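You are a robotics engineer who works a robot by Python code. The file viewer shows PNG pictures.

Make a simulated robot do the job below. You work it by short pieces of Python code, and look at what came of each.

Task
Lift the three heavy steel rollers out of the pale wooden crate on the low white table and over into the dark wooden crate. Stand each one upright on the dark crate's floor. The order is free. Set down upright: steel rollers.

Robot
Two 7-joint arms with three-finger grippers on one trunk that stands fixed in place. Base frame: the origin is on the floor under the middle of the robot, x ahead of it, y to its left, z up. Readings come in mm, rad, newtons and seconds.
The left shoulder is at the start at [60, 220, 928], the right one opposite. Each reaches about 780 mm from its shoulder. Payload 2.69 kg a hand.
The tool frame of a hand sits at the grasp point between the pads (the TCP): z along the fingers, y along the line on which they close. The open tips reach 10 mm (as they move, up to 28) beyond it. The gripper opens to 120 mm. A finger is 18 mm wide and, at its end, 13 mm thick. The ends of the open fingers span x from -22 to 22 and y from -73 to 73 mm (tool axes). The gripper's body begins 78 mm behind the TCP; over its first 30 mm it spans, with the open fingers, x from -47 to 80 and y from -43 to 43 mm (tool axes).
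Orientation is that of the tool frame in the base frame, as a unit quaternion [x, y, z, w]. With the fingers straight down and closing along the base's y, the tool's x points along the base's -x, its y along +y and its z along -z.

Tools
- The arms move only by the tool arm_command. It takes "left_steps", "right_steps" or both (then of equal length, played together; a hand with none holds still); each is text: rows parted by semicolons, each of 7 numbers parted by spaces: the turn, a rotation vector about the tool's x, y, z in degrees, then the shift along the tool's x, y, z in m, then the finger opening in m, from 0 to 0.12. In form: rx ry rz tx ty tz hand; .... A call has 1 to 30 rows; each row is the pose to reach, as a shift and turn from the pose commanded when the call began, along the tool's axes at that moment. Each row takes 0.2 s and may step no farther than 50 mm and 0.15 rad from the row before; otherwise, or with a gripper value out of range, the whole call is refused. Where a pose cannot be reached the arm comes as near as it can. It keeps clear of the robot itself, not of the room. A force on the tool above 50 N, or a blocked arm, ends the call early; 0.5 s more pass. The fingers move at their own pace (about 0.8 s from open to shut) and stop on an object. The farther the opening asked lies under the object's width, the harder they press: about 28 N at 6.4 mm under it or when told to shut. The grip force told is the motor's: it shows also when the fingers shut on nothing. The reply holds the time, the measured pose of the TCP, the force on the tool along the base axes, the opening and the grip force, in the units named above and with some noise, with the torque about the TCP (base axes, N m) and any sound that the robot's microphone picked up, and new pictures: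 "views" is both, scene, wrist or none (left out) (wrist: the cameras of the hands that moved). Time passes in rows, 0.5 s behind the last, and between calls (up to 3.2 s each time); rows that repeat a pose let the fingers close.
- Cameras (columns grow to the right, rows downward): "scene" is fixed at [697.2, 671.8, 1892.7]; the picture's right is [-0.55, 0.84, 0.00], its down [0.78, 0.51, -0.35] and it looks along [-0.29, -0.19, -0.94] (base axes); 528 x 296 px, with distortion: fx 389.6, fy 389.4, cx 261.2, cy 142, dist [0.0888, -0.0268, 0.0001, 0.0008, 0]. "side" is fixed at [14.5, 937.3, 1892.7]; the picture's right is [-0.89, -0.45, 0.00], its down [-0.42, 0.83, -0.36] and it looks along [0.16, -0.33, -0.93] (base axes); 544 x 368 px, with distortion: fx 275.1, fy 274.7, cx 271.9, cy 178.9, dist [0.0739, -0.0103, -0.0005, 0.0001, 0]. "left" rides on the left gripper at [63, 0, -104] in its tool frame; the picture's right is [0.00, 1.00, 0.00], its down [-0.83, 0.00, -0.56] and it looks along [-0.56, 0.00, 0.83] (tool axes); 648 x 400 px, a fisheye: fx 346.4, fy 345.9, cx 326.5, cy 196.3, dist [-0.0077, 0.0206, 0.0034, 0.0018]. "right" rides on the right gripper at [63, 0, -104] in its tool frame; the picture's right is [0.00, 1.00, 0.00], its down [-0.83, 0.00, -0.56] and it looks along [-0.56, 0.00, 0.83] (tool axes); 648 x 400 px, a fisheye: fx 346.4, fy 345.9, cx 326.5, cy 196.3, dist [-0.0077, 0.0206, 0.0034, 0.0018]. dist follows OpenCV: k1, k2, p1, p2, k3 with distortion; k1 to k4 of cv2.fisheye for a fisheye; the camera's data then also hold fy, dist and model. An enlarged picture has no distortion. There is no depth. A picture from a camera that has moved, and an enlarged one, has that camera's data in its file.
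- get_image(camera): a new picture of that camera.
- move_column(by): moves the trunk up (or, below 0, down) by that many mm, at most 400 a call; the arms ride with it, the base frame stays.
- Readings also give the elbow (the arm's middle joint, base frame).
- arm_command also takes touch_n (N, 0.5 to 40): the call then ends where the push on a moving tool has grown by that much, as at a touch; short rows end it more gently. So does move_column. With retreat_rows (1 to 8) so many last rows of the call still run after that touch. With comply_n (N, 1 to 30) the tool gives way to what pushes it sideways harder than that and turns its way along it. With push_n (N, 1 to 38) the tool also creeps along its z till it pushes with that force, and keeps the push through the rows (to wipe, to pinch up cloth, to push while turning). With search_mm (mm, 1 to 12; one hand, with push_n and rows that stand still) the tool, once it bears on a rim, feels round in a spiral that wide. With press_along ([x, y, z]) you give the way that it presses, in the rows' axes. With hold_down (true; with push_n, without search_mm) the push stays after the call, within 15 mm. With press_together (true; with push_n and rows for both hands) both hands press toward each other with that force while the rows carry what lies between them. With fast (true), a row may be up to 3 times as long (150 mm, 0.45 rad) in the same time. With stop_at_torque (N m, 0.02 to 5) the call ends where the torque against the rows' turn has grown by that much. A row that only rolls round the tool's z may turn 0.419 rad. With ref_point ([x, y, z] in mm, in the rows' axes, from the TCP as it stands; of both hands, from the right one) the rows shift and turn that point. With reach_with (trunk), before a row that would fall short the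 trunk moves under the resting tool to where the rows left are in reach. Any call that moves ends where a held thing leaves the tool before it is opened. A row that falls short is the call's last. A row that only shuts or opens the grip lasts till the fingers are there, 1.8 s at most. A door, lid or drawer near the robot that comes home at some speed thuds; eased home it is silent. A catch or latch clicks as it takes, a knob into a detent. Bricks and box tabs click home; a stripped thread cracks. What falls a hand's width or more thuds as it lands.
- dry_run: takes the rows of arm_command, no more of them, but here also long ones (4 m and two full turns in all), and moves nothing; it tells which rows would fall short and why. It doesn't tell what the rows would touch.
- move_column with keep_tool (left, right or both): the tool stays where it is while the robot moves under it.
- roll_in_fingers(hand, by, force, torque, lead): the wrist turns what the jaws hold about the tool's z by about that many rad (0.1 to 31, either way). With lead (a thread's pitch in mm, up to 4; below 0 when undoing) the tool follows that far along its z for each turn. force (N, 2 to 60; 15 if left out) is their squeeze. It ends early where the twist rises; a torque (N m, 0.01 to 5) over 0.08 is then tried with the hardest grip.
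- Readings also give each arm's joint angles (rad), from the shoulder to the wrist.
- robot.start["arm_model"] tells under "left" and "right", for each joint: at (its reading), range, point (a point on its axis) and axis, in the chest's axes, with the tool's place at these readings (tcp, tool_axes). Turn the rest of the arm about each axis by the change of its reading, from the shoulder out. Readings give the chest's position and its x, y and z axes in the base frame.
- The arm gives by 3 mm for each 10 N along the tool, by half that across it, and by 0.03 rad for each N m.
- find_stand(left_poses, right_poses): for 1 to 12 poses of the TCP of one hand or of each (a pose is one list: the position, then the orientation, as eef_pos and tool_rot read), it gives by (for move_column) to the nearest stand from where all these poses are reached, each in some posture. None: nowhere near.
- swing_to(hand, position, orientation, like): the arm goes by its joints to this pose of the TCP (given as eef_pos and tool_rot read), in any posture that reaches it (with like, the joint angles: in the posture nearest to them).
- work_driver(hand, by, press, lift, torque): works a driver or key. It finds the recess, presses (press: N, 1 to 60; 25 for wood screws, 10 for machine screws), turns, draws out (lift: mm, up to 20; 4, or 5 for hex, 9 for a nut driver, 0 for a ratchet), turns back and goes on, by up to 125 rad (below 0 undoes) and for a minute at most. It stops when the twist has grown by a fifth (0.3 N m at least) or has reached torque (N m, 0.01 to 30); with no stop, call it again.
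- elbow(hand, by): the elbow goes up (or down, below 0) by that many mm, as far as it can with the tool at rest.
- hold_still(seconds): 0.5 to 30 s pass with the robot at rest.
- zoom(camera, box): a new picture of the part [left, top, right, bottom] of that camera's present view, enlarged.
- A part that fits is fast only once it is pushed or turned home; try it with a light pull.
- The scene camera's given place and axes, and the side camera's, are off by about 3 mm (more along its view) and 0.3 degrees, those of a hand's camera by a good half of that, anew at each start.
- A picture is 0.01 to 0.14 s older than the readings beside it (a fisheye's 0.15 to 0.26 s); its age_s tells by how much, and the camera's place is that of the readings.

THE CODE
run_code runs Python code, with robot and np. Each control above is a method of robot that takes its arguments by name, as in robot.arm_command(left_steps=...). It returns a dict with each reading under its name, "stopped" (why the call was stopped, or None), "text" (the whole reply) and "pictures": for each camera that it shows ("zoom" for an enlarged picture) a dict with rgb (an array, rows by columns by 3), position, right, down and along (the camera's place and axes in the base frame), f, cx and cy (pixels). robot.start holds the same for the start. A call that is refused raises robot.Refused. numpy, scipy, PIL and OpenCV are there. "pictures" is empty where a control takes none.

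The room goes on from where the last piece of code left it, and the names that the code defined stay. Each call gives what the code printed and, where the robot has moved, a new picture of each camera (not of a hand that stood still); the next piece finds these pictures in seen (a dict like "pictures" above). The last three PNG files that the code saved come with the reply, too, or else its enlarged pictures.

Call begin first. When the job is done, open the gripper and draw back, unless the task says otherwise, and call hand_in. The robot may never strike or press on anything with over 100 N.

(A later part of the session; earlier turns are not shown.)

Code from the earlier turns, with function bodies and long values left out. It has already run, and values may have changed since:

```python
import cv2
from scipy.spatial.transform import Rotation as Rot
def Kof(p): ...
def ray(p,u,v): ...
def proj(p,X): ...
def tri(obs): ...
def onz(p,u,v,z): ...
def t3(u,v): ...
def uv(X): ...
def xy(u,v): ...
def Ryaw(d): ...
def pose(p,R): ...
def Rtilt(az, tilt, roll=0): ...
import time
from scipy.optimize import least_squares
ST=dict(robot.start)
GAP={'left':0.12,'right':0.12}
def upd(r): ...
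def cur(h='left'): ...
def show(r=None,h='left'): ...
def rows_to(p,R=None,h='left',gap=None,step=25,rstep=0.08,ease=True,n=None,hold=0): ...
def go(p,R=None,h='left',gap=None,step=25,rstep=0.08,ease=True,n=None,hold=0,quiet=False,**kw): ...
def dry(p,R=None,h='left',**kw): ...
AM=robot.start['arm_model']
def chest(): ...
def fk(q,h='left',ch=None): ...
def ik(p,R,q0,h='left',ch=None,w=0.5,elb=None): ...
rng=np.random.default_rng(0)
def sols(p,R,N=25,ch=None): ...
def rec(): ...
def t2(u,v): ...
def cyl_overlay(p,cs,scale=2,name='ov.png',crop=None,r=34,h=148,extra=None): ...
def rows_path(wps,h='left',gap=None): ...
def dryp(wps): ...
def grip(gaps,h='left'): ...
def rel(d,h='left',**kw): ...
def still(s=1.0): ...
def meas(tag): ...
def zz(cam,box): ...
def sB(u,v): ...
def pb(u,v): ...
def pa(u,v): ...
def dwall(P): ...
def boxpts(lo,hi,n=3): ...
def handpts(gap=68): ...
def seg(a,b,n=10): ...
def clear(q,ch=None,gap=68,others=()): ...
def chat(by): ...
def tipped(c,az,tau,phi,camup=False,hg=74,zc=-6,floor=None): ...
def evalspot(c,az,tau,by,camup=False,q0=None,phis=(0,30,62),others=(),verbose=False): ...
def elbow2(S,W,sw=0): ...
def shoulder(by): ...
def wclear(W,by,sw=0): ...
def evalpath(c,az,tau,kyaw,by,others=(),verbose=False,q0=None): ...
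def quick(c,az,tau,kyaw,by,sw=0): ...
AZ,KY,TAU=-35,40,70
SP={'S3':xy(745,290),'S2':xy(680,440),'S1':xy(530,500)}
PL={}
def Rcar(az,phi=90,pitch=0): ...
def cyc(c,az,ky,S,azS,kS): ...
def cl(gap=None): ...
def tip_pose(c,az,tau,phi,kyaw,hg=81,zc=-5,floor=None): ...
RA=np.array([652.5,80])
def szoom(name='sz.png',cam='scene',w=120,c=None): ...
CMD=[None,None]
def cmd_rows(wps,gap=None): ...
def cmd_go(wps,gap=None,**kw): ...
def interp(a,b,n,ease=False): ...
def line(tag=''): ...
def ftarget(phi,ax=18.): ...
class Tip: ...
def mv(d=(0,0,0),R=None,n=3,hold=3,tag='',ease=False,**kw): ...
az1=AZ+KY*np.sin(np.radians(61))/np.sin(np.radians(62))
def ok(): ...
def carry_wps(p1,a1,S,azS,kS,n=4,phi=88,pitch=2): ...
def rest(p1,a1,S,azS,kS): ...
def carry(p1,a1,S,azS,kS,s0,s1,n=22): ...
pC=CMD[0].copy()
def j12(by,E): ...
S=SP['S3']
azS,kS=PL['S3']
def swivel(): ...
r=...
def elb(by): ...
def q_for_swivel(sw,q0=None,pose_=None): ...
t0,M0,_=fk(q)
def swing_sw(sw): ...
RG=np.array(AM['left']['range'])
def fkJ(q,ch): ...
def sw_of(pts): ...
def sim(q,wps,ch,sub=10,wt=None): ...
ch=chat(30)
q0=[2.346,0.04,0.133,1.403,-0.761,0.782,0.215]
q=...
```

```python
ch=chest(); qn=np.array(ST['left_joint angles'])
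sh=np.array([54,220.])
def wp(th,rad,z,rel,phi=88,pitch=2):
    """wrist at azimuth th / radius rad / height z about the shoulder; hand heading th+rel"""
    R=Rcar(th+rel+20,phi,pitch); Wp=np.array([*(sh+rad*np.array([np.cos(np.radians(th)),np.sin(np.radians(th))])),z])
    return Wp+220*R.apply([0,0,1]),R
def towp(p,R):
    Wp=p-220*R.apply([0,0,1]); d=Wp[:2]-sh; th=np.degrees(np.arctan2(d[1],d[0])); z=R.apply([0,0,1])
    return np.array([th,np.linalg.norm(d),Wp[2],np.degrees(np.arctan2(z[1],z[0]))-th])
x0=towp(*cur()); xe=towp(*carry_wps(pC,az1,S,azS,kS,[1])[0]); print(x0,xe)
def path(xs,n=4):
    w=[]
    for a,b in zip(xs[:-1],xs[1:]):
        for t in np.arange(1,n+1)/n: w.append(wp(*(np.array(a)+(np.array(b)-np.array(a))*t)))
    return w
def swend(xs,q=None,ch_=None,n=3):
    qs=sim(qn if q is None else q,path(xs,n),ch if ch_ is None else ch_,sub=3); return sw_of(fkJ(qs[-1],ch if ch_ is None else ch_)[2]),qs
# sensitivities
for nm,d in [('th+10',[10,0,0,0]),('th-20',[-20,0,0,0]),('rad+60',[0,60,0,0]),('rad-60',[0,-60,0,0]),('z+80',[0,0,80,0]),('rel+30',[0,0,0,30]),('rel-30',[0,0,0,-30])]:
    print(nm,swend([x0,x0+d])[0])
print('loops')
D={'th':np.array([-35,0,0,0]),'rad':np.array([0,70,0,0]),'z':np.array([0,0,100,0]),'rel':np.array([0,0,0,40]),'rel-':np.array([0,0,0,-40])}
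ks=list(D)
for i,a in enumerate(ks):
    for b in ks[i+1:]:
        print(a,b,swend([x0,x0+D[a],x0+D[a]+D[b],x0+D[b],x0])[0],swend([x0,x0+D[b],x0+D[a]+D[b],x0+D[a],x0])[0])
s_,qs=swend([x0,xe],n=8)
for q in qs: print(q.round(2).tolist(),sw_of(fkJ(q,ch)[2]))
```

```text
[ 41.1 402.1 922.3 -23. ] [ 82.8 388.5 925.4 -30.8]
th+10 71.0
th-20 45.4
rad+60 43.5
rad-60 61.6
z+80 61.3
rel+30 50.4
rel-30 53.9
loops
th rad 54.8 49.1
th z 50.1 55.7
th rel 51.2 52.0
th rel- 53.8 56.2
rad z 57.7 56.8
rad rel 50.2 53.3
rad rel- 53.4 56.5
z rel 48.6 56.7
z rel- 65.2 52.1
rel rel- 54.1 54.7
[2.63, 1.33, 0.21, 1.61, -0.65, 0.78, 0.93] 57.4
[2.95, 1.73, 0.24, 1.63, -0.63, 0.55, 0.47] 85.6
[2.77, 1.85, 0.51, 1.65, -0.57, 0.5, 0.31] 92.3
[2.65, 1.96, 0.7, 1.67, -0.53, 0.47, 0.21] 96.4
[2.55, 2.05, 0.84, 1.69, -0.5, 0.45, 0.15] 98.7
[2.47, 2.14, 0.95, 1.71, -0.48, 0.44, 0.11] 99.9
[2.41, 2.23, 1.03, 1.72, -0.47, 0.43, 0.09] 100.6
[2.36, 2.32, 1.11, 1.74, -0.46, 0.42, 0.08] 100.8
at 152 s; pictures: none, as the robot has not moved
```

```python
mv([0,0,12],Rcar(az1+0.5*(azS+kS-az1),88,2),n=8,ease=True,tag='up')
if ok(): elb(30)
```

```text
>> ['stops so far: 1, the hardest at 55 N']
up phi=87.0 p=[567.2 552.6 931.6] sag=[0.9 0.3 1.5] rot=0.4 F=[  0.2  -0.5 -40. ] T=[0.58, 0.17, -0.01] gap=65.5 g=26.1 cl=[174, 46, 49, 40, 242, 153]
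elb phi=87.1 p=[567.4 552.5 931.5] sag=[1.1 0.2 1.4] rot=0.2 F=[  0.3   0.3 -41.7] T=[0.55, 0.16, 0.03] gap=65.5 g=25.7 cl=[174, 46, 49, 39, 241, 152]
    sw 51.2 [2.506, 1.183, 0.274, 1.587, -0.618, 0.817, 1.012] [136.7, 485.2, 1088.0] [-404.0, 34.0] None ['stops so far: 1, the hardest at 55 N']
at 156 s; pictures: scene, left, side
```

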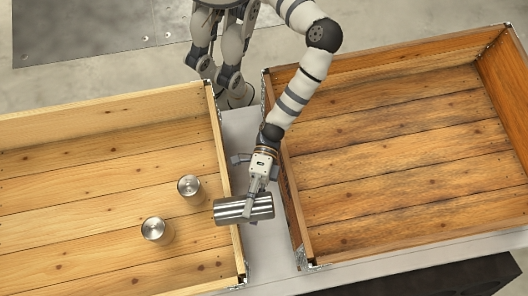

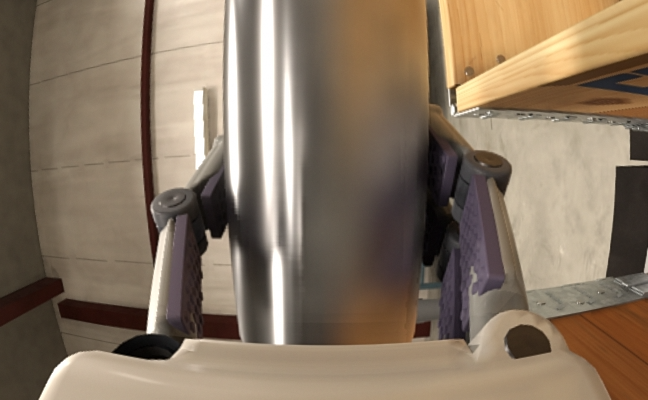

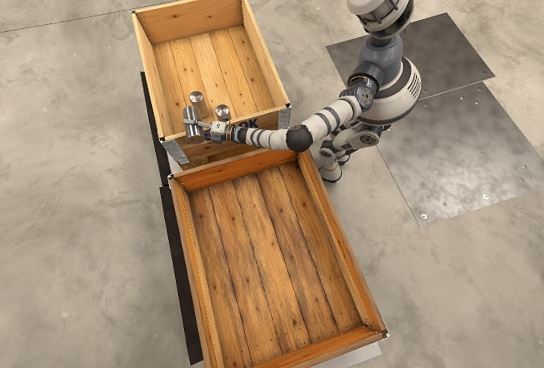

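```python
_m=AM['left']; _A=np.array(_m['axis']);_A/=np.linalg.norm(_A,axis=1)[:,None]; _P=np.array(_m['point']); _at=np.array(_m['at']); _T=np.array(_m['tcp']); _TA=Rot.from_matrix(np.array(_m['tool_axes']).T).as_matrix()
_K=np.array([[[0,-a[2],a[1]],[a[2],0,-a[0]],[-a[1],a[0],0]] for a in _A]); _K2=_K@_K
def vfk(Q,ch):
    c,Rc=ch; N=len(Q); Rm=np.tile(Rc,(N,1,1)); t=np.tile(c,(N,1)); pts=np.empty((N,7,3));ax=np.empty((N,7,3))
    for i in range(7):
        pts[:,i]=Rm@_P[i]+t; ax[:,i]=Rm@_A[i]
        d=Q[:,i]-_at[i]; Ri=np.eye(3)+np.sin(d)[:,None,None]*_K[i]+(1-np.cos(d))[:,None,None]*_K2[i]
        Rm=Rm@Ri; t=pts[:,i]-Rm@_P[i]
    tcp=Rm@_T+t
    J=np.concatenate([np.cross(ax,tcp[:,None]-pts)/1000,ax],2).transpose(0,2,1)
    return tcp,Rm@_TA,pts,J
def vsw(pts):
    S_,E,W_=pts[:,1],pts[:,3],pts[:,5]; n=W_-S_; n/=np.linalg.norm(n,axis=1)[:,None]
    up=np.array([0,0,1.])-n[:,2:3]*n; up/=np.linalg.norm(up,axis=1)[:,None]; left=np.cross(up,n)
    return np.degrees(np.arctan2(((E-S_)*left).sum(1),((E-S_)*up).sum(1)))
_R0=Rtilt(0,TAU)
def vwp(X):
    th,rad,z,rel,phi=X.T
    R=(Rot.from_euler('ZYX',np.stack([th+rel+20,-2+0*th,-phi],1),degrees=True)*_R0).as_matrix()
    Wp=np.stack([sh[0]+rad*np.cos(np.radians(th)),sh[1]+rad*np.sin(np.radians(th)),z],1)
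    return Wp+220*R[:,:,2],R
def vsim(q0,XS,ch,sub=24):
    N=len(XS); Q=np.tile(np.array(q0,float),(N,1)); info=dict(j1=np.zeros(N),j2=np.zeros(N),j6=np.ones(N)*9,j4=np.ones(N)*9,rad=np.zeros(N)); tr=[]
    for k in range(XS.shape[1]-1):
        for t in np.arange(1,sub+1)/sub:
            p,R=vwp(XS[:,k]+(XS[:,k+1]-XS[:,k])*t)
            tcp,M,pts,J=vfk(Q,ch)
            D=R@M.transpose(0,2,1); er=0.5*np.stack([D[:,2,1]-D[:,1,2],D[:,0,2]-D[:,2,0],D[:,1,0]-D[:,0,1]],1)
            e=np.concatenate([(p-tcp)/1000,er],1)[:,:,None]
            dq=(J.transpose(0,2,1)@np.linalg.solve(J@J.transpose(0,2,1)+1e-6*np.eye(6),e))[:,:,0]
            J=vfk(Q+dq/2,ch)[3]
            dq=(J.transpose(0,2,1)@np.linalg.solve(J@J.transpose(0,2,1)+1e-6*np.eye(6),e))[:,:,0]
            Q=Q+dq
            info['j1']=np.maximum(info['j1'],Q[:,0]);info['j2']=np.maximum(info['j2'],Q[:,1]);info['j6']=np.minimum(info['j6'],abs(Q[:,5]));info['j4']=np.minimum(info['j4'],Q[:,3])
            info['rad']=np.maximum(info['rad'],np.linalg.norm(p[:,:2]-sh,axis=1))
        tr.append((Q.copy(),vsw(vfk(Q,ch)[2])))
    return tr,info
ch=chest(); qn=np.array(ST['left_joint angles'])
x0=np.r_[towp(*CMD),88]; print(x0)
lo=np.array([-5,340,922,-60,74]);hi=np.array([48,440,1030,35,100])
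def cem(nw,xend,q0,x0,iters=14,N=300):
    mu=np.tile((lo+hi)/2,(nw,1));sg=np.tile((hi-lo)/2.,(nw,1));best=None
    for it in range(iters):
        X=np.clip(mu+sg*rng.standard_normal((N,nw,5)),lo,hi)
        XS=np.concatenate([np.tile(x0,(N,1,1)),X,np.tile(xend,(N,1,1))],1)
        tr,inf=vsim(q0,XS,ch,sub=10)
        c=tr[-1][1]+200*np.maximum(inf['j1']-2.88,0)+100*np.maximum(inf['j2']-1.35,0)+100*np.maximum(0.35-inf['j6'],0)+0.5*np.maximum(inf['rad']-645,0)
        i=np.argsort(c); el=X[i[:25]]; mu=el.mean(0); sg=el.std(0)*1.15+0.01*(hi-lo)
        if best is None or c[i[0]]<best[0]: best=(c[i[0]],XS[i[0]])
    return best
t0=time.time()
for nw in [2,3,4]:
    b=cem(nw,x0,qn,x0); tr,inf=vsim(qn,b[1][None],ch,sub=40)
    print(nw,round(b[0],1),[round(float(t[1][0]),1) for t in tr],{k:round(float(v[0]),2) for k,v in inf.items()}); print(b[1])
print(time.time()-t0)
```

```text
[ 40.9 401.7 925.5 -22.6  88. ]
2 20.4 [40.2, 8.1, 20.2] {'j1': 2.58, 'j2': 1.16, 'j6': 0.48, 'j4': 1.41, 'rad': 645.11}
[[  40.9  401.7  925.5  -22.6   88. ]
 [  -4.6  440.  1030.   -60.    74. ]
 [  -4.8  415.7 1030.    34.7   74. ]
 [  40.9  401.7  925.5  -22.6   88. ]]
3 0.5 [40.2, 8.5, 14.6, 0.3] {'j1': 2.57, 'j2': 1.16, 'j6': 0.48, 'j4': 1.42, 'rad': 645.05}
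[[  40.9  401.7  925.5  -22.6   88. ]
 [  -5.   439.3 1030.   -60.    74. ]
 [  -4.9  416.  1030.    35.    74.5]
 [  -5.   340.   922.9   35.    99.9]
 [  40.9  401.7  925.5  -22.6   88. ]]
4 -3.9 [36.8, 39.1, 3.9, 9.1, -3.8] {'j1': 2.55, 'j2': 1.16, 'j6': 0.58, 'j4': 1.32, 'rad': 644.94}
[[  40.9  401.7  925.5  -22.6   88. ]
 [  -3.8  440.   924.6  -59.8   74. ]
 [  -4.1  418.5 1030.   -58.7   79.8]
 [  -5.   429.1 1030.    35.    74.1]
 [   4.   350.8  922.4   34.9  100. ]
 [  40.9  401.7  925.5  -22.6   88. ]]
15.560203075408936
at 156 s; pictures: none, as the robot has not moved
```

```python
def wp5(x):
    p,R=vwp(np.array([x],float)); return p[0],Rot.from_matrix(R[0])
def wps5(xs,n=4):
    return [wp5(np.array(a,float)+(np.array(b,float)-np.array(a,float))*t) for a,b in zip(xs[:-1],xs[1:]) for t in np.arange(1,n+1)/n]
def x_above(S,azS,kS,hg=88):
    p,R=tip_pose(S,azS,TAU,66,kS,hg=hg); x=towp(p,R); return np.array([x[0],x[1],925,x[3]-1.5,88])
SP['S3']=xy(760,275); PL['S3']=(45,25); S=SP['S3']; azS,kS=PL['S3']
xa=x_above(S,azS,kS); print(xa)
xlow=xa.copy(); xlow[2]=790
down=[(tip_pose(S,azS,TAU,66,kS,hg=88)[0]+[0,0,15],tip_pose(S,azS,TAU,66,kS,hg=88)[1])]+[tip_pose(S,azS,TAU,ph,kS,hg=88) for ph in (60,30,0)]
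def report(q0,wps,ch,every=1,others=()):
    qs=sim(q0,wps,ch,sub=8)
    for i,q in enumerate(qs):
        if (i+1)%every==0 or i==len(qs)-1: t,M,pts,J=fkJ(q,ch); print('  ',q.round(2).tolist(),'sw',sw_of(pts),t,list(clear(q,ch,others=others).values()))
    return qs
det=[x0,[-3,430,1030,-58,78],[-3,410,1030,35,78],[-3,345,925,35,96],[35,385,925,-15,88]]
qs=report(qn,wps5(det),ch,every=2)
print('then'); qs2=report(qs[-1],wps5([det[-1],xa,xlow])+down,ch)
print('from other swivels')
for sw in [15,25,35]:
    q=q_for_swivel(sw,qs[-1]); r_=sim(q,wps5([det[-1],xa,xlow])+down,ch,sub=8); print(sw,[sw_of(fkJ(q,ch)[2]) for q in r_],max(q[0] for q in r_).round(2),max(q[1] for q in r_).round(2))
```

```text
[ 79.6 394.2 925.  -28.6  88. ]
   [2.37, 0.81, 0.53, 1.55, -1.05, 0.59, 1.37] sw 49.1 [652.4 275.6 975.8] [186, 95, 98, 114, 285]
   [2.38, 0.42, 0.66, 1.48, -1.66, 0.63, 1.96] sw 44.0 [ 591.5    6.  1021.6] [200, 178, 168, 130, 329]
   [2.49, 0.29, 0.44, 1.54, -0.24, 0.71, 1.01] sw 30.0 [ 686.7  144.6 1021.6] [207, 175, 178, 173, 329]
   [2.57, 0.15, 0.25, 1.59, 0.68, 1.12, 0.7] sw 16.4 [ 649.   316.5 1021.6] [209, 171, 174, 176, 329]
   [2.5, 0.19, 0.26, 1.74, 0.55, 1.33, 0.98] sw 18.4 [617.5 316.9 980.8] [208, 115, 118, 119, 291]
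   [2.4, 0.21, 0.26, 1.84, 0.45, 1.54, 1.23] sw 20.2 [584.5 318.5 940.1] [204, 59, 62, 65, 248]
   [2.43, 0.4, 0.03, 1.75, 0.12, 1.29, 1.31] sw 14.2 [602.4 416.9 934.8] [201, 42, 45, 46, 244]
   [2.5, 0.6, -0.21, 1.67, -0.29, 1.15, 1.49] sw 9.7 [576.1 516.1 929.6] [198, 61, 64, 36, 239]
then
   [2.59, 0.73, -0.38, 1.68, -0.34, 1.16, 1.53] sw 8.2 [517.  601.7 929.6] [199, 42, 45, 41, 239]
   [2.7, 0.83, -0.58, 1.69, -0.38, 1.18, 1.59] sw 5.4 [443.6 675.5 929.6] [200, 67, 63, 38, 239]
   [2.81, 0.9, -0.83, 1.7, -0.41, 1.22, 1.68] sw -0.2 [358.3 735.1 929.6] [201, 123, 124, 85, 239]
   [2.88, 0.94, -1.09, 1.71, -0.41, 1.29, 1.81] sw -8.3 [263.8 778.6 929.6] [202, 128, 131, 152, 239]
   [2.84, 1.05, -1.0, 1.65, -0.42, 1.31, 1.75] sw -5.5 [263.8 778.6 895.8] [195, 114, 117, 142, 206]
   [2.78, 1.16, -0.9, 1.58, -0.45, 1.32, 1.68] sw -1.4 [263.8 778.6 862.1] [184, 103, 110, 139, 172]
   [2.74, 1.29, -0.78, 1.49, -0.5, 1.3, 1.6] sw 5.0 [263.8 778.6 828.3] [169, 90, 108, 137, 138]
   [2.72, 1.46, -0.62, 1.39, -0.62, 1.24, 1.49] sw 15.7 [263.8 778.6 794.6] [145, 72, 108, 137, 104]
   [2.86, 1.73, -0.5, 1.22, -0.78, 0.95, 0.96] sw 35.4 [258.  780.5 715.6] [83, 33, 108, 138, 20]
   [2.91, 1.75, -0.51, 1.2, -0.8, 0.89, 0.84] sw 38.3 [265.5 779.4 707. ] [78, 32, 114, 134, 11]
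   [2.93, 1.58, -0.55, 1.32, -0.63, 0.76, 0.25] sw 35.6 [308.7 766.6 726.7] [123, 78, 138, 122, 39]
   [2.96, 1.61, -0.44, 1.38, -0.58, 0.68, -0.5] sw 45.6 [346.5 735.4 723. ] [116, 80, 103, 90, 40]
from other swivels
15 [13.8, 10.9, 4.5, -4.5, -1.8, 2.2, 8.3, 17.5, 32.9, 36.4, 35.5, 45.5] 2.97 1.74
25 [24.9, 21.6, 9.4, -4.1, -1.4, 2.6, 8.6, 17.7, 32.7, 36.4, 35.5, 45.5] 2.97 1.74
35 [37.1, 28.4, 9.7, -4.3, -1.6, 2.4, 8.4, 17.6, 32.8, 36.4, 35.5, 45.5] 2.97 1.74
at 156 s; pictures: none, as the robot has not moved
```

```python
for zt in [925,980,1020,1060]:
    xh=xa.copy(); xh[2]=zt; xm=(np.array(det[-1])+xa)/2; xm[2]=(925+zt)/2
    r_=sim(qs[-1],wps5([det[-1],xm,xh,xlow],3)+down,ch,sub=10)
    print(zt,[sw_of(fkJ(q,ch)[2]) for q in r_],max(q[0] for q in r_).round(2),max(q[1] for q in r_).round(2),[min(list(clear(q,ch).values())[:4]) for q in r_[-5:]])
```

```text
925 [8.8, 7.4, 5.3, 1.9, -2.8, -8.5, -4.5, 2.4, 15.6, 35.5, 38.4, 35.6, 45.6] 2.96 1.75 [72, 33, 32, 78, 80]
980 [9.1, 8.0, 6.0, 2.9, -2.2, -10.7, -7.3, -0.4, 15.9, 35.1, 38.0, 35.6, 45.5] 2.97 1.75 [71, 33, 32, 78, 80]
1020 [9.3, 8.4, 6.6, 2.3, -6.7, -14.8, -12.0, -5.3, 13.8, 37.8, 40.6, 35.7, 45.6] 2.97 1.77 [73, 30, 29, 78, 80]
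1060 [9.5, 8.8, 7.3, -1.6, -11.0, -18.6, -16.6, -10.3, 10.5, 41.7, 44.2, 35.9, 46.3] 2.97 1.8 [75, 25, 25, 78, 79]
at 156 s; pictures: none, as the robot has not moved
```

```python
def plan_dark(S,azS,kS,q0,xs,ch,others=(),hg=88):
    xa=x_above(S,azS,kS,hg); xl=xa.copy(); xl[2]=790
    p66,R66=tip_pose(S,azS,TAU,66,kS,hg=hg)
    w=wps5([xs,xa,xl],3)+[(p66+[0,0,15],R66)]+[tip_pose(S,azS,TAU,ph,kS,hg=hg) for ph in (60,40,20,0)]
    w.append((w[-1][0]+[0,0,120],w[-1][1]))
    qq=sim(q0,w,ch,sub=6)
    cs=[clear(q,ch,others=others,gap=(110 if i>=len(qq)-2 else 68)) for i,q in enumerate(qq)][3:]
    return min(min(v for k,v in c.items() if k!='floor') for c in cs),[sw_of(fkJ(q,ch)[2]) for q in qq[2::3]],round(min(q[3] for q in qq),2),{k:min(c[k] for c in cs) for k in cs[0]}
t0=time.time()
for nm,cands,oth in [('S3',[(790,245),(765,245)],[]),('S2',[(725,385),(700,385)],[xy(780,245)]),('S1',[(590,460),(570,450)],[xy(780,245),xy(715,385)])]:
    out=[]
    for c in cands:
        for az in {'S3':[40,50],'S2':[75,85,95],'S1':[115,125,135]}[nm]:
            for k in [10,25]:
                r_=plan_dark(xy(*c),az,k,qs[-1],det[-1],ch,oth); out.append((r_[0],c,az,k,*r_[1:]))
    out.sort(key=lambda r:-r[0])
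    for o in out[:4]: print(nm,o)
print(time.time()-t0)
```

```text
S3 (33, (790, 245), 50, 25, [-1.8, 19.4, -4.1, -18.7], np.float64(1.2), {'upper': 112, 'fore': 33, 'neck': 56, 'hand': 37, 'floor': 11})
S3 (28, (765, 245), 40, 25, [-6.4, 20.5, 42.1, 14.4], np.float64(1.17), {'upper': 65, 'fore': 28, 'neck': 84, 'hand': 37, 'floor': 11})
S3 (16, (765, 245), 50, 25, [-3.2, 20.0, 50.9, 18.5], np.float64(1.32), {'upper': 56, 'fore': 16, 'neck': 64, 'hand': 38, 'floor': 11})
S3 (5, (790, 245), 40, 25, [-4.5, 40.8, 70.5, 79.2], np.float64(1.02), {'upper': 28, 'fore': 5, 'neck': 94, 'hand': 37, 'floor': 20})
S2 (47, (700, 385), 95, 25, [3.2, 21.3, 13.7, 1.3], np.float64(1.38), {'upper': 125, 'fore': 51, 'neck': 59, 'hand': 118, 'floor': 11, 'roll': 47})
S2 (37, (725, 385), 95, 25, [3.8, 16.9, 5.5, -2.7], np.float64(1.24), {'upper': 123, 'fore': 46, 'neck': 59, 'hand': 120, 'floor': 11, 'roll': 37})
S2 (28, (725, 385), 75, 25, [-7.8, 10.8, 24.0, 8.4], np.float64(1.4), {'upper': 101, 'fore': 28, 'neck': 73, 'hand': 132, 'floor': 11, 'roll': 40})
S2 (26, (725, 385), 95, 10, [-5.0, 14.2, 36.7, 25.5], np.float64(1.4), {'upper': 94, 'fore': 26, 'neck': 73, 'hand': 120, 'floor': 11, 'roll': 73})
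S1 (37, (570, 450), 125, 25, [5.5, 25.2, 42.2, 81.3], np.float64(1.53), {'upper': 114, 'fore': 38, 'neck': 52, 'hand': 37, 'floor': 11, 'roll': 46})
S1 (33, (590, 460), 135, 25, [12.9, 23.8, 20.8, 21.6], np.float64(1.23), {'upper': 121, 'fore': 43, 'neck': 46, 'hand': 77, 'floor': 11, 'roll': 33})
S1 (33, (570, 450), 135, 25, [11.4, 23.0, 21.4, 16.3], np.float64(1.36), {'upper': 124, 'fore': 33, 'neck': 36, 'hand': 57, 'floor': 11, 'roll': 44})
S1 (31, (590, 460), 125, 25, [4.5, 22.9, 25.9, 9.4], np.float64(1.42), {'upper': 125, 'fore': 54, 'neck': 62, 'hand': 57, 'floor': 11, 'roll': 31})
5.052642107009888
at 156 s; pictures: none, as the robot has not moved
```

```python
t0=time.time()
def q_at(x,sw,ch_,q0):
    p,R=wp5(x); M0=R.as_matrix()
    def f(q):
        t,M,pts,J=fkJ(q,ch_); S_,E,W_=pts[1],pts[3],pts[5]
        return np.array([*(t-p),*(cv2.Rodrigues(M@M0.T)[0].ravel()*300),vsw(pts[None])[0]-sw])
    return least_squares(f,q0).x
for by in [20,50]:
  ch2=chat(by); xs=det[-1]
  Q0={sw:q_at(xs,sw,ch2,qs[-1]) for sw in (-10,12)}
  print('by',by,{k:v.round(2).tolist() for k,v in Q0.items()})
  for nm,cands,oth in [('S3',[(760,260),(740,270)],[]),('S2',[(690,400),(680,420)],[xy(750,265)]),('S1',[(570,490),(550,500)],[xy(750,265),xy(685,410)])]:
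    out=[]
    for c in cands:
        for az in {'S3':[35,45],'S2':[75,85,95],'S1':[115,125,135]}[nm]:
            for k in [15,30]:
                rr=[plan_dark(xy(*c),az,k,q,xs,ch2,oth) for q in Q0.values()]; out.append((min(r[0] for r in rr),c,az,k,rr[0][1],rr[1][1],rr[1][3]))
    out.sort(key=lambda r:-r[0])
    for o in out[:3]: print('  ',nm,o)
print(time.time()-t0)
```

```text
by 20 {-10: [2.91, 0.29, -0.56, 1.85, -0.27, 1.12, 1.83], 12: [3.05, 0.55, -0.37, 1.85, -0.33, 1.02, 1.49]}
   S3 (60, (740, 270), 35, 15, [-33.2, -21.0, -23.7, -39.7], [-33.7, -21.4, -24.4, -40.5], {'upper': 66, 'fore': 66, 'neck': 120, 'hand': 60, 'floor': 11})
   S3 (50, (760, 260), 35, 15, [-30.6, -17.9, -21.8, -38.3], [-31.0, -18.3, -22.4, -39.0], {'upper': 63, 'fore': 64, 'neck': 110, 'hand': 50, 'floor': 11})
   S3 (41, (740, 270), 35, 30, [-31.4, -22.2, -34.4, -56.3], [-31.2, -22.0, -34.1, -56.0], {'upper': 71, 'fore': 41, 'neck': 98, 'hand': 60, 'floor': 11})
   S2 (34, (680, 420), 75, 30, [-34.7, -26.4, -36.6, -54.8], [-34.5, -26.2, -36.4, -54.6], {'upper': 70, 'fore': 34, 'neck': 37, 'hand': 96, 'floor': 11, 'roll': 61})
   S2 (31, (690, 400), 75, 30, [-32.7, -25.3, -37.5, -54.2], [-32.5, -25.2, -37.3, -54.0], {'upper': 69, 'fore': 32, 'neck': 47, 'hand': 106, 'floor': 11, 'roll': 39})
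   S2 (30, (680, 420), 85, 30, [-30.9, -24.6, -36.6, -48.8], [-30.9, -24.6, -36.5, -48.7], {'upper': 71, 'fore': 30, 'neck': 55, 'hand': 97, 'floor': 11, 'roll': 56})
   S1 (45, (550, 500), 135, 30, [-28.4, -25.7, -20.7, -23.6], [-26.4, -23.4, -19.0, -25.4], {'upper': 84, 'fore': 50, 'neck': 78, 'hand': 45, 'floor': 11, 'roll': 50})
   S1 (29, (570, 490), 135, 15, [-29.1, -23.9, -24.1, -21.9], [-29.1, -24.0, -24.2, -21.9], {'upper': 85, 'fore': 49, 'neck': 52, 'hand': 36, 'floor': 11, 'roll': 29})
   S1 (29, (570, 490), 135, 30, [-27.9, -26.3, -19.2, -22.6], [-25.0, -23.0, -16.7, -21.0], {'upper': 83, 'fore': 40, 'neck': 74, 'hand': 65, 'floor': 11, 'roll': 29})
by 50 {-10: [2.76, 0.33, -0.52, 1.8, -0.24, 1.16, 1.81], 12: [2.89, 0.59, -0.32, 1.8, -0.32, 1.08, 1.47]}
   S3 (60, (740, 270), 35, 30, [-24.2, -12.2, -17.2, -39.0], [-24.3, -12.3, -17.4, -39.2], {'upper': 98, 'fore': 64, 'neck': 98, 'hand': 60, 'floor': 11})
   S3 (59, (740, 270), 45, 15, [-26.3, -13.4, -13.6, -29.3], [-25.9, -13.1, -13.0, -28.7], {'upper': 95, 'fore': 59, 'neck': 98, 'hand': 64, 'floor': 11})
   S3 (53, (760, 260), 45, 15, [-23.0, -9.7, -11.0, -27.6], [-23.2, -9.9, -11.3, -27.9], {'upper': 91, 'fore': 53, 'neck': 88, 'hand': 54, 'floor': 11})
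   S2 (49, (680, 420), 85, 30, [-23.6, -14.2, -23.1, -39.4], [-23.9, -14.5, -23.5, -39.6], {'upper': 104, 'fore': 49, 'neck': 55, 'hand': 97, 'floor': 11, 'roll': 56})
   S2 (39, (690, 400), 75, 30, [-25.7, -15.5, -23.4, -41.9], [-25.7, -15.5, -23.3, -41.9], {'upper': 105, 'fore': 41, 'neck': 47, 'hand': 106, 'floor': 11, 'roll': 39})
   S2 (39, (680, 420), 95, 30, [-22.0, -15.3, -24.8, -38.8], [-18.9, -11.6, -20.6, -35.9], {'upper': 104, 'fore': 44, 'neck': 80, 'hand': 104, 'floor': 11, 'roll': 56})
   S1 (45, (550, 500), 135, 30, [-21.8, -17.0, -13.3, -19.9], [-17.3, -11.5, -9.1, -17.2], {'upper': 105, 'fore': 67, 'neck': 78, 'hand': 45, 'floor': 11, 'roll': 50})
   S1 (29, (570, 490), 135, 15, [-22.5, -15.1, -14.7, -16.0], [-21.3, -13.6, -13.3, -15.0], {'upper': 107, 'fore': 49, 'neck': 52, 'hand': 36, 'floor': 11, 'roll': 29})
   S1 (29, (570, 490), 135, 30, [-21.1, -17.7, -12.1, -15.8], [-14.8, -10.0, -6.2, -12.2], {'upper': 103, 'fore': 58, 'neck': 74, 'hand': 65, 'floor': 11, 'roll': 29})
19.90033984184265
at 156 s; pictures: none, as the robot has not moved
```

```python
def cmd_go(wps,gap=None,**kw):
    r=upd(robot.arm_command(left_steps=cmd_rows(wps,gap),**kw))
    if gap is not None: GAP['left']=gap
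    extra=[l for l in r['text'].split('\n') if not l.startswith(('t:','left_','right_','trunk travel','chest ','left joints allow'))]
    extra=[l for l in extra if l!=LASTX[0]]
    if extra:
        print('   >>',extra)
        for l in extra:
            if l.startswith('stops so far'): LASTX[0]=l
    if r['stopped']: CMD[:]=cur()
    else: CMD[:]=[np.array(wps[-1][0],float),wps[-1][1]]
    return r
LASTX=['stops so far: 1, the hardest at 55 N']
def leg(xa_,xb_,tag=''):
    xa_=np.array(xa_,float);xb_=np.array(xb_,float)
    w=wps5([xa_,xb_],10); Ltot=sum(np.linalg.norm(a[0]-b[0]) for a,b in zip([wp5(xa_)]+w[:-1],w)); ang=np.degrees((wp5(xa_)[1].inv()*w[-1][1]).magnitude())
    k=max(1,int(np.ceil(max(Ltot/210,ang/45))))
    for i in range(k):
        n=int(np.clip(max(Ltot/k/8,ang/k/1.7),12,27))
        s=(i+(1-np.cos(np.pi*np.arange(1,n+1)/n))/2)/k
        w=[wp5(xa_+(xb_-xa_)*t) for t in s]
        cmd_go(w+[w[-1]]*3); c=line(tag); print('    sw',swivel(),ST['left_joint angles'],ST['left_elbow'],ST['trunk travel left (down, up)'])
        if not ok() or min(c.values())<15 or np.linalg.norm(cur()[0]-CMD[0])>15: print('HALT'); return False
    return True
print('start offset',wp5(x0)[0]-CMD[0],np.degrees((wp5(x0)[1].inv()*CMD[1]).magnitude()))
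print(robot.dry_run(left_steps=cmd_rows(wps5(det,4)))['text'])
leg(det[0],det[1],'d1')
```

```text
start offset [-0.  0.  0.] 0.008165050834126487
every row is in reach
d1 phi=83.8 p=[641.1 371.5 961.4] sag=[0.6 0.2 0.8] rot=0.7 F=[  0.5  -0.5 -41.3] T=[0.53, -0.09, -0.02] gap=65.5 g=25.5 cl=[184, 83, 81, 79, 270, 122]
    sw 48.8 [2.398, 0.923, 0.449, 1.559, -0.862, 0.653, 1.216] [201.5, 445.3, 1112.9] [-404.0, 34.0]
d1 phi=80.3 p=[650.2 182.  989.5] sag=[ 2.6  1.2 -1.6] rot=1.1 F=[  0.2   0.7 -40.3] T=[0.46, -0.33, -0.02] gap=65.5 g=26.2 cl=[191, 119, 122, 167, 298, 175]
    sw 49.4 [2.34, 0.695, 0.618, 1.513, -1.271, 0.538, 1.55] [244.2, 392.5, 1127.2] [-404.0, 34.0]
d1 phi=77.1 p=[ 595.3    5.9 1019.6] sag=[ 3.8 -0.1 -2. ] rot=1.0 F=[ -0.1  -0.6 -41.7] T=[0.29, -0.5, -0.02] gap=65.5 g=25.8 cl=[203, 180, 169, 132, 329, 241]
    sw 42.6 [2.382, 0.405, 0.642, 1.459, -1.66, 0.639, 1.963] [278.1, 317.8, 1155.8] [-404.0, 34.0]
at 172 s; pictures: scene, left, side
```

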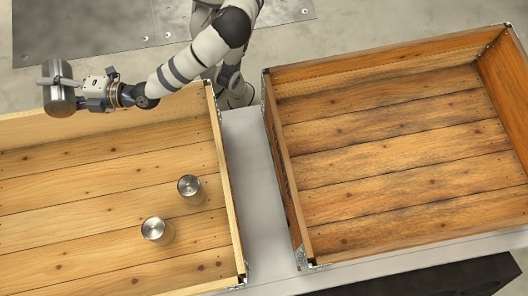

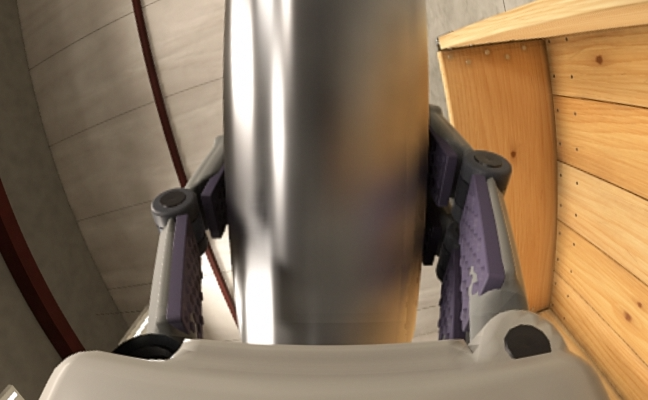

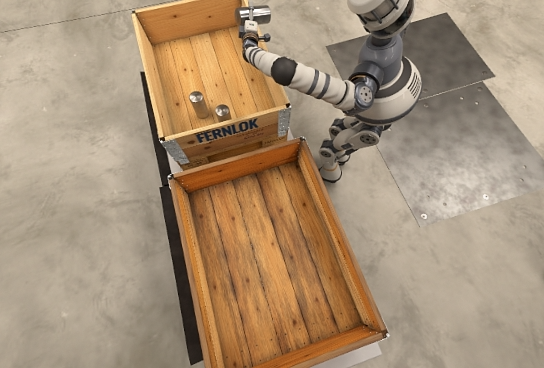

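```python
xP=[15,385,927,10,90]
good=leg(det[1],det[2],'d2') and leg(det[2],det[3],'d3') and leg(det[3],xP,'d4')
```

```text
>> ['stops so far: 2, the hardest at 55 N', 'stopped in row 10 (left hand): the force on the tool passed its limit at 54 N (the readings are from after the stop); the commanded pose is now the measured one']
d2 phi=76.3 p=[ 642.4   47.4 1007.2] sag=[0. 0. 0.] rot=0.0 F=[  2.9   3.3 -43.7] T=[0.44, -0.44, -0.06] gap=65.5 g=25.8 cl=[205, 176, 174, 142, 313, 237]
    sw 47.9 [2.278, 0.45, 0.731, 1.436, -1.248, 0.428, 1.555] [275.3, 327.8, 1147.4] [-410.0, 28.0]
HALT
at 175 s; hardest force stop 54 N; pictures: scene, right, left, side
```

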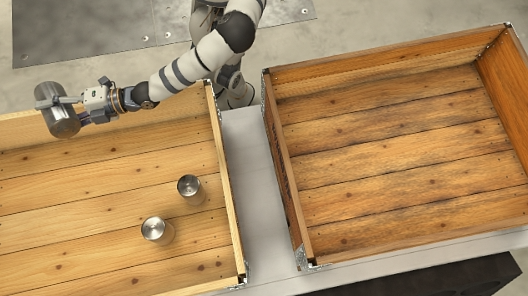

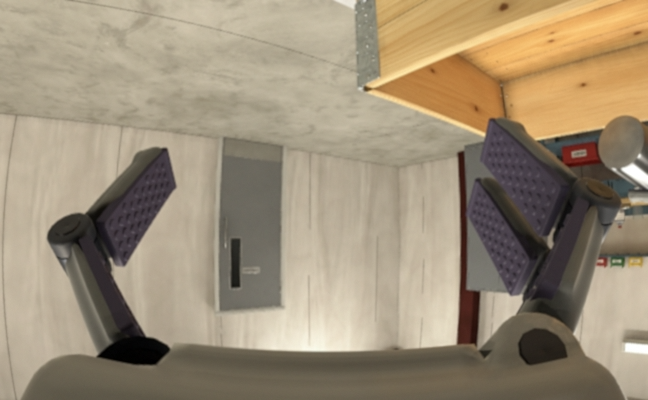

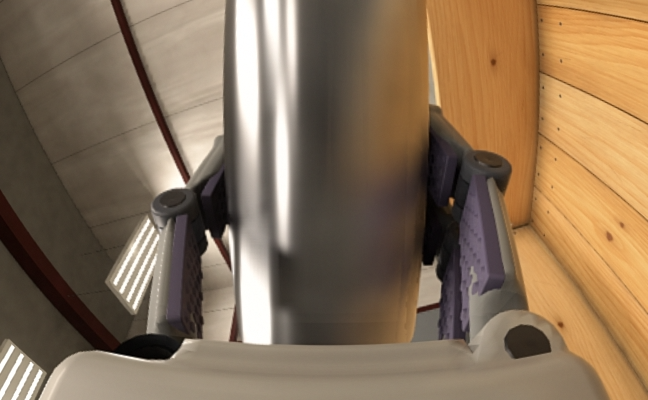

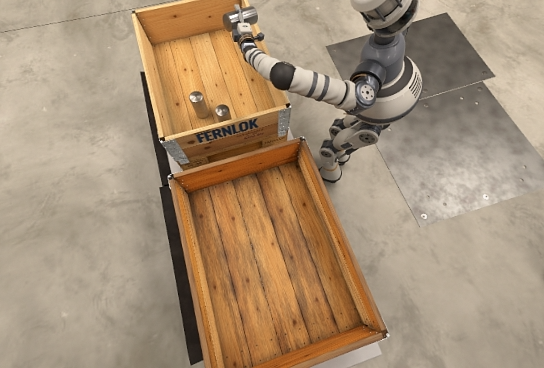

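```python
r=upd(robot.hold_still(seconds=1.5)); line('still'); print(swivel(),ST['left_joint angles'],ST['chest position'])
def tq(q,ch_):
    t,M,pts,J=fkJ(np.array(q,float),ch_); return (J.T@np.array([0,0,-41.3,0,0,0])).round(1).tolist()
for nm,q,by in [('liftoff',[2.178,0.175,0.248,1.403,-0.353,1.005,0.934],40),('s0',[2.662,0.353,0.421,1.648,-0.353,0.836,1.21],38),('s.25',[2.805,0.684,0.195,1.691,-0.428,0.813,1.19],38),('s.5',[2.964,1.484,0.487,1.742,-0.244,0.559,0.283],38),
  ('stuck',[2.475,1.253,0.419,1.585,-0.606,0.731,0.897],100),('d1b',[2.34,0.695,0.618,1.513,-1.271,0.538,1.55],104),('d1c',[2.382,0.405,0.642,1.459,-1.66,0.639,1.963],104),('now',ST['left_joint angles'],110),('dark plan',q_at(xa,-24,chat(50),qs2[3]),50)]:
    print(nm,tq(q,chat(by)))
print(towp(*cur()))
```

```text
still phi=76.3 p=[ 643.4   47.4 1008. ] sag=[1.  0.  0.8] rot=0.4 F=[ -0.5  -0.2 -40.7] T=[0.38, -0.43, 0.01] gap=65.5 g=26.1 cl=[205, 174, 172, 141, 313, 236]
47.9 [2.276, 0.449, 0.73, 1.442, -1.234, 0.438, 1.536] [7.2, -0.4, 1053.2]
liftoff [-25.6, -0.3, -6.7, 12.5, 1.1, -8.9, -0.0]
s0 [-26.1, -1.7, -11.3, 13.8, 2.1, -8.6, -0.0]
s.25 [-25.2, 4.1, -12.7, 12.9, 2.2, -8.6, -0.0]
s.5 [-21.4, 10.9, -20.6, 1.8, 4.6, -2.9, -0.0]
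stuck [-22.3, 7.7, -17.7, 6.3, 3.5, -7.4, -0.0]
d1b [-25.6, -0.8, -17.5, 8.7, -0.7, -9.0, -0.0]
d1c [-23.3, -4.5, -16.2, 10.0, -3.2, -7.4, -0.0]
now [-25.5, -3.1, -16.8, 10.1, -0.7, -8.9, -0.0]
dark plan [-8.8, 18.4, 4.2, 13.3, -4.7, -7.7, -0.0]
[  -2.9  430.8 1027.5  -40.5]
at 176 s; pictures: scene, side
```

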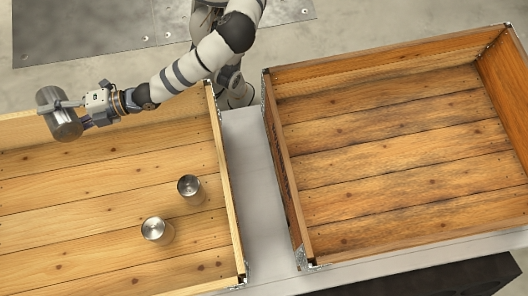

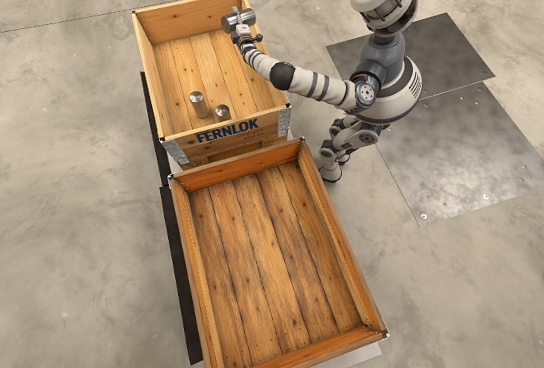

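```python
ch=chat(104)
for q in sim([2.382,0.405,0.642,1.459,-1.66,0.639,1.963],wps5([det[1],det[2]],10),ch,sub=10): print(q.round(2).tolist(),sw_of(fkJ(q,ch)[2]))
ch=chest(); qn=np.array(ST['left_joint angles']); xn=np.r_[towp(*cur()),77.5]
print('from now')
for nm,pl in [('high',[xn,[-3,410,1030,35,78],[-3,345,925,35,96],xP,det[-1]]),('high2',[xn,[-3,410,1030,25,80],[-3,370,927,25,90],det[-1]]),('mid',[xn,[-3,420,980,-40,80],[-3,410,980,25,80],[-3,370,927,25,90],det[-1]]),('low',[xn,[-3,420,927,-40,80],[-3,410,927,25,80],[-3,370,927,25,90],det[-1]])]:
    r_=sim(qn,wps5(pl,4),ch,sub=8); print(nm,[sw_of(fkJ(q,ch)[2]) for q in r_[1::2]],'min j6',min(abs(q[5]) for q in r_).round(2))
```

```text
[2.35, 0.44, 0.69, 1.47, -1.45, 0.54, 1.77] 45.8
[2.35, 0.44, 0.69, 1.48, -1.12, 0.5, 1.48] 45.5
[2.4, 0.39, 0.6, 1.49, -0.78, 0.55, 1.28] 40.1
[2.44, 0.33, 0.5, 1.5, -0.5, 0.63, 1.14] 33.9
[2.48, 0.28, 0.42, 1.51, -0.26, 0.7, 1.05] 28.4
[2.5, 0.23, 0.35, 1.53, -0.04, 0.77, 0.97] 23.7
[2.52, 0.19, 0.3, 1.54, 0.17, 0.84, 0.9] 20.0
[2.54, 0.16, 0.26, 1.55, 0.36, 0.92, 0.84] 17.2
[2.55, 0.14, 0.23, 1.56, 0.53, 1.0, 0.78] 15.3
[2.56, 0.13, 0.21, 1.57, 0.69, 1.09, 0.72] 14.1
from now
high [27.0, 18.4, 20.4, 22.1, 18.6, 15.6, 14.0, 12.7] min j6 0.61
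high2 [29.9, 21.1, 22.7, 23.8, 20.3, 18.4] min j6 0.59
mid [48.4, 48.3, 37.6, 33.6, 35.0, 36.3, 33.6, 34.1] min j6 0.5
low [48.0, 47.5, 43.3, 42.8, 44.6, 46.4, 44.5, 47.4] min j6 0.52
at 176 s; pictures: none, as the robot has not moved
```

```python
def slow(xa_,xb_,tag='',vmax=4.5,amax=1.0,maxcalls=99):
    """eased rows; peak step vmax mm and amax deg a row"""
    xa_=np.array(xa_,float);xb_=np.array(xb_,float)
    w=wps5([xa_,xb_],10); Ltot=sum(np.linalg.norm(a[0]-b[0]) for a,b in zip([wp5(xa_)]+w[:-1],w)); ang=np.degrees((wp5(xa_)[1].inv()*w[-1][1]).magnitude())
    need=max(Ltot/vmax,ang/amax); k=max(1,int(np.ceil(need/22)))
    n=int(np.clip(np.ceil(need/k)+5,10,27))
    v=np.minimum(1,np.minimum(np.arange(1,n+1),np.arange(n,0,-1))/6.); prof=np.cumsum(v)/v.sum()
    for i in range(min(k,maxcalls)):
        w=[wp5(xa_+(xb_-xa_)*(i+t)/k) for t in prof]
        cmd_go(w+[w[-1]]*3); XN[:]=xa_+(xb_-xa_)*(i+1)/k; c=line(tag); print('    sw',swivel(),ST['left_joint angles'],ST['left_elbow'],ST['trunk travel left (down, up)'])
        if not ok() or min(c.values())<15 or np.linalg.norm(cur()[0]-CMD[0])>12: print('HALT'); return False
    return True
XN=np.zeros(5)
y=CMD[1].apply([0,1,0])
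from scipy.optimize import least_squares as lsq
def fitx():
    f=lambda x:np.r_[wp5(x)[0]-CMD[0],300*(wp5(x)[1]*CMD[1].inv()).as_rotvec()]
    s=lsq(f,np.r_[towp(*CMD),85]); return s.x,np.abs(s.fun).max()
xn,e=fitx(); print(xn,e)
mv(wp5(xn)[0]-CMD[0],wp5(xn)[1],n=8,ease=True,tag='trim')
if ok(): slow(xn,xn+[0,-4,0,10,1],'y',vmax=3,amax=0.7)
if ok(): slow(XN.copy(),XN+[0,-5,0,14,1],'y',vmax=3,amax=0.7)
```

```text
[  -2.8  429.7 1017.7  -41.3   76.4] 13.581038657847387
trim phi=76.5 p=[ 643.    47.4 1007.8] sag=[ 0.6 -0.   0.6] rot=0.3 F=[ -0.6  -0.9 -41. ] T=[0.39, -0.41, 0.02] gap=65.5 g=25.6 cl=[202, 166, 167, 136, 313, 227]
y phi=77.5 p=[ 663.3   77.1 1007.9] sag=[ 1.1 -0.2 -0.6] rot=0.5 F=[ -0.2  -0.4 -39.9] T=[0.48, -0.3, 0.0] gap=65.5 g=25.6 cl=[206, 164, 167, 144, 315, 225]
    sw 44.3 [2.293, 0.426, 0.663, 1.466, -0.845, 0.548, 1.241] [274.5, 325.4, 1151.7] [-410.0, 28.0]
y phi=78.8 p=[ 681.   124.1 1008.4] sag=[-0.2 -1.  -1.4] rot=0.8 F=[  1.2  -0.4 -40.9] T=[0.53, -0.19, -0.01] gap=65.5 g=26.0 cl=[211, 162, 165, 155, 317, 213]
    sw 37.1 [2.354, 0.367, 0.543, 1.499, -0.438, 0.679, 1.044] [276.4, 313.0, 1167.4] [-410.0, 28.0]
at 189 s; pictures: scene, left, side
```

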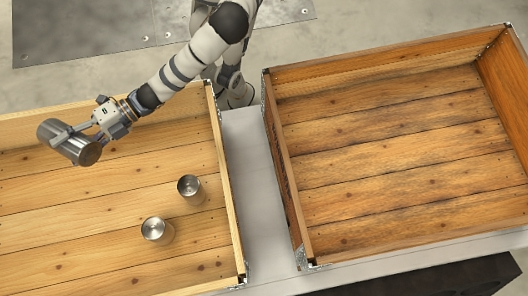

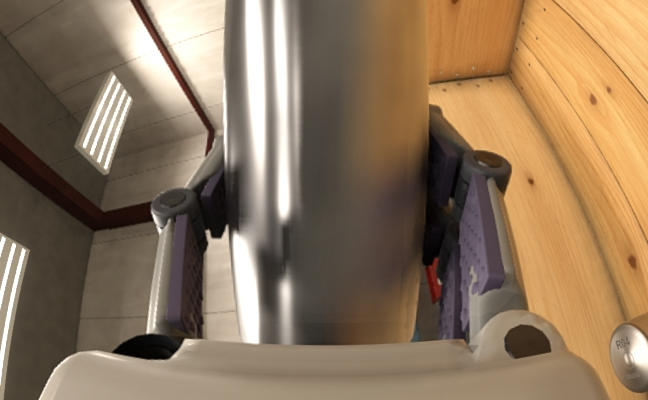

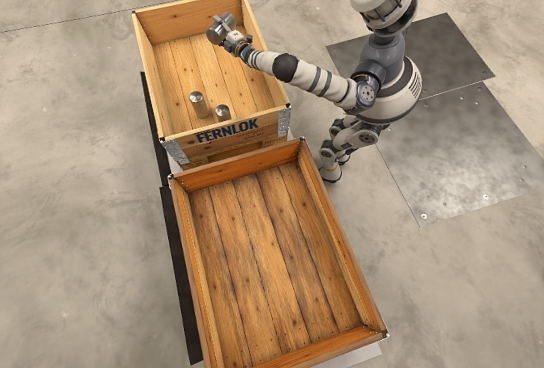

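```python
good=slow(XN.copy(),[-3,405,1025,32,80],'y',vmax=4,amax=0.9)
if good: good=slow(XN.copy(),[-3,355,935,32,92],'in',vmax=4,amax=0.9)
szoom(w=140);
```

```text
y phi=79.8 p=[ 687.6  184.4 1010.3] sag=[-0.9 -1.8 -2.6] rot=1.2 F=[  0.2  -0.4 -42.1] T=[0.55, -0.06, 0.02] gap=65.5 g=25.7 cl=[215, 162, 165, 175, 319, 199]
    sw 30.8 [2.409, 0.307, 0.445, 1.531, -0.052, 0.827, 0.894] [275.4, 297.9, 1178.9] [-410.0, 28.0]
y phi=80.6 p=[ 677.4  246.1 1012.4] sag=[-0.6 -2.2 -3.6] rot=1.5 F=[  0.2   0.4 -41.5] T=[0.56, 0.11, -0.01] gap=65.5 g=25.2 cl=[217, 163, 166, 184, 322, 184]
    sw 27.5 [2.447, 0.279, 0.393, 1.567, 0.26, 0.988, 0.78] [268.8, 289.4, 1192.7] [-410.0, 28.0]
y phi=80.6 p=[ 650.7  305.7 1013.8] sag=[ 0.5 -0.8 -5.4] rot=0.8 F=[  0.4  -1.4 -40.5] T=[0.49, 0.24, 0.0] gap=65.5 g=26.0 cl=[218, 163, 166, 168, 325, 179]
    sw 25.9 [2.47, 0.264, 0.368, 1.593, 0.529, 1.176, 0.695] [266.6, 283.2, 1193.7] [-410.0, 28.0]
in phi=86.9 p=[625.2 306.5 978.7] sag=[-0.6 -0.4 -3.3] rot=1.4 F=[  0.3  -0.7 -40.3] T=[0.46, 0.3, -0.01] gap=65.5 g=26.2 cl=[215, 115, 118, 121, 290, 145]
    sw 27.3 [2.398, 0.291, 0.372, 1.696, 0.422, 1.339, 0.894] [274.4, 294.3, 1177.7] [-410.0, 28.0]
in phi=86.8 p=[600.1 305.4 942.1] sag=[-0.7 -2.5 -2.7] rot=1.2 F=[ -0.2  -0.2 -41.9] T=[0.54, 0.22, -0.01] gap=65.5 g=26.3 cl=[209, 67, 70, 77, 252, 104]
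    sw 28.6 [2.309, 0.314, 0.374, 1.777, 0.339, 1.497, 1.061] [282.8, 300.5, 1155.6] [-410.0, 28.0]
at 215 s; pictures: scene, left, side, sz.png
```

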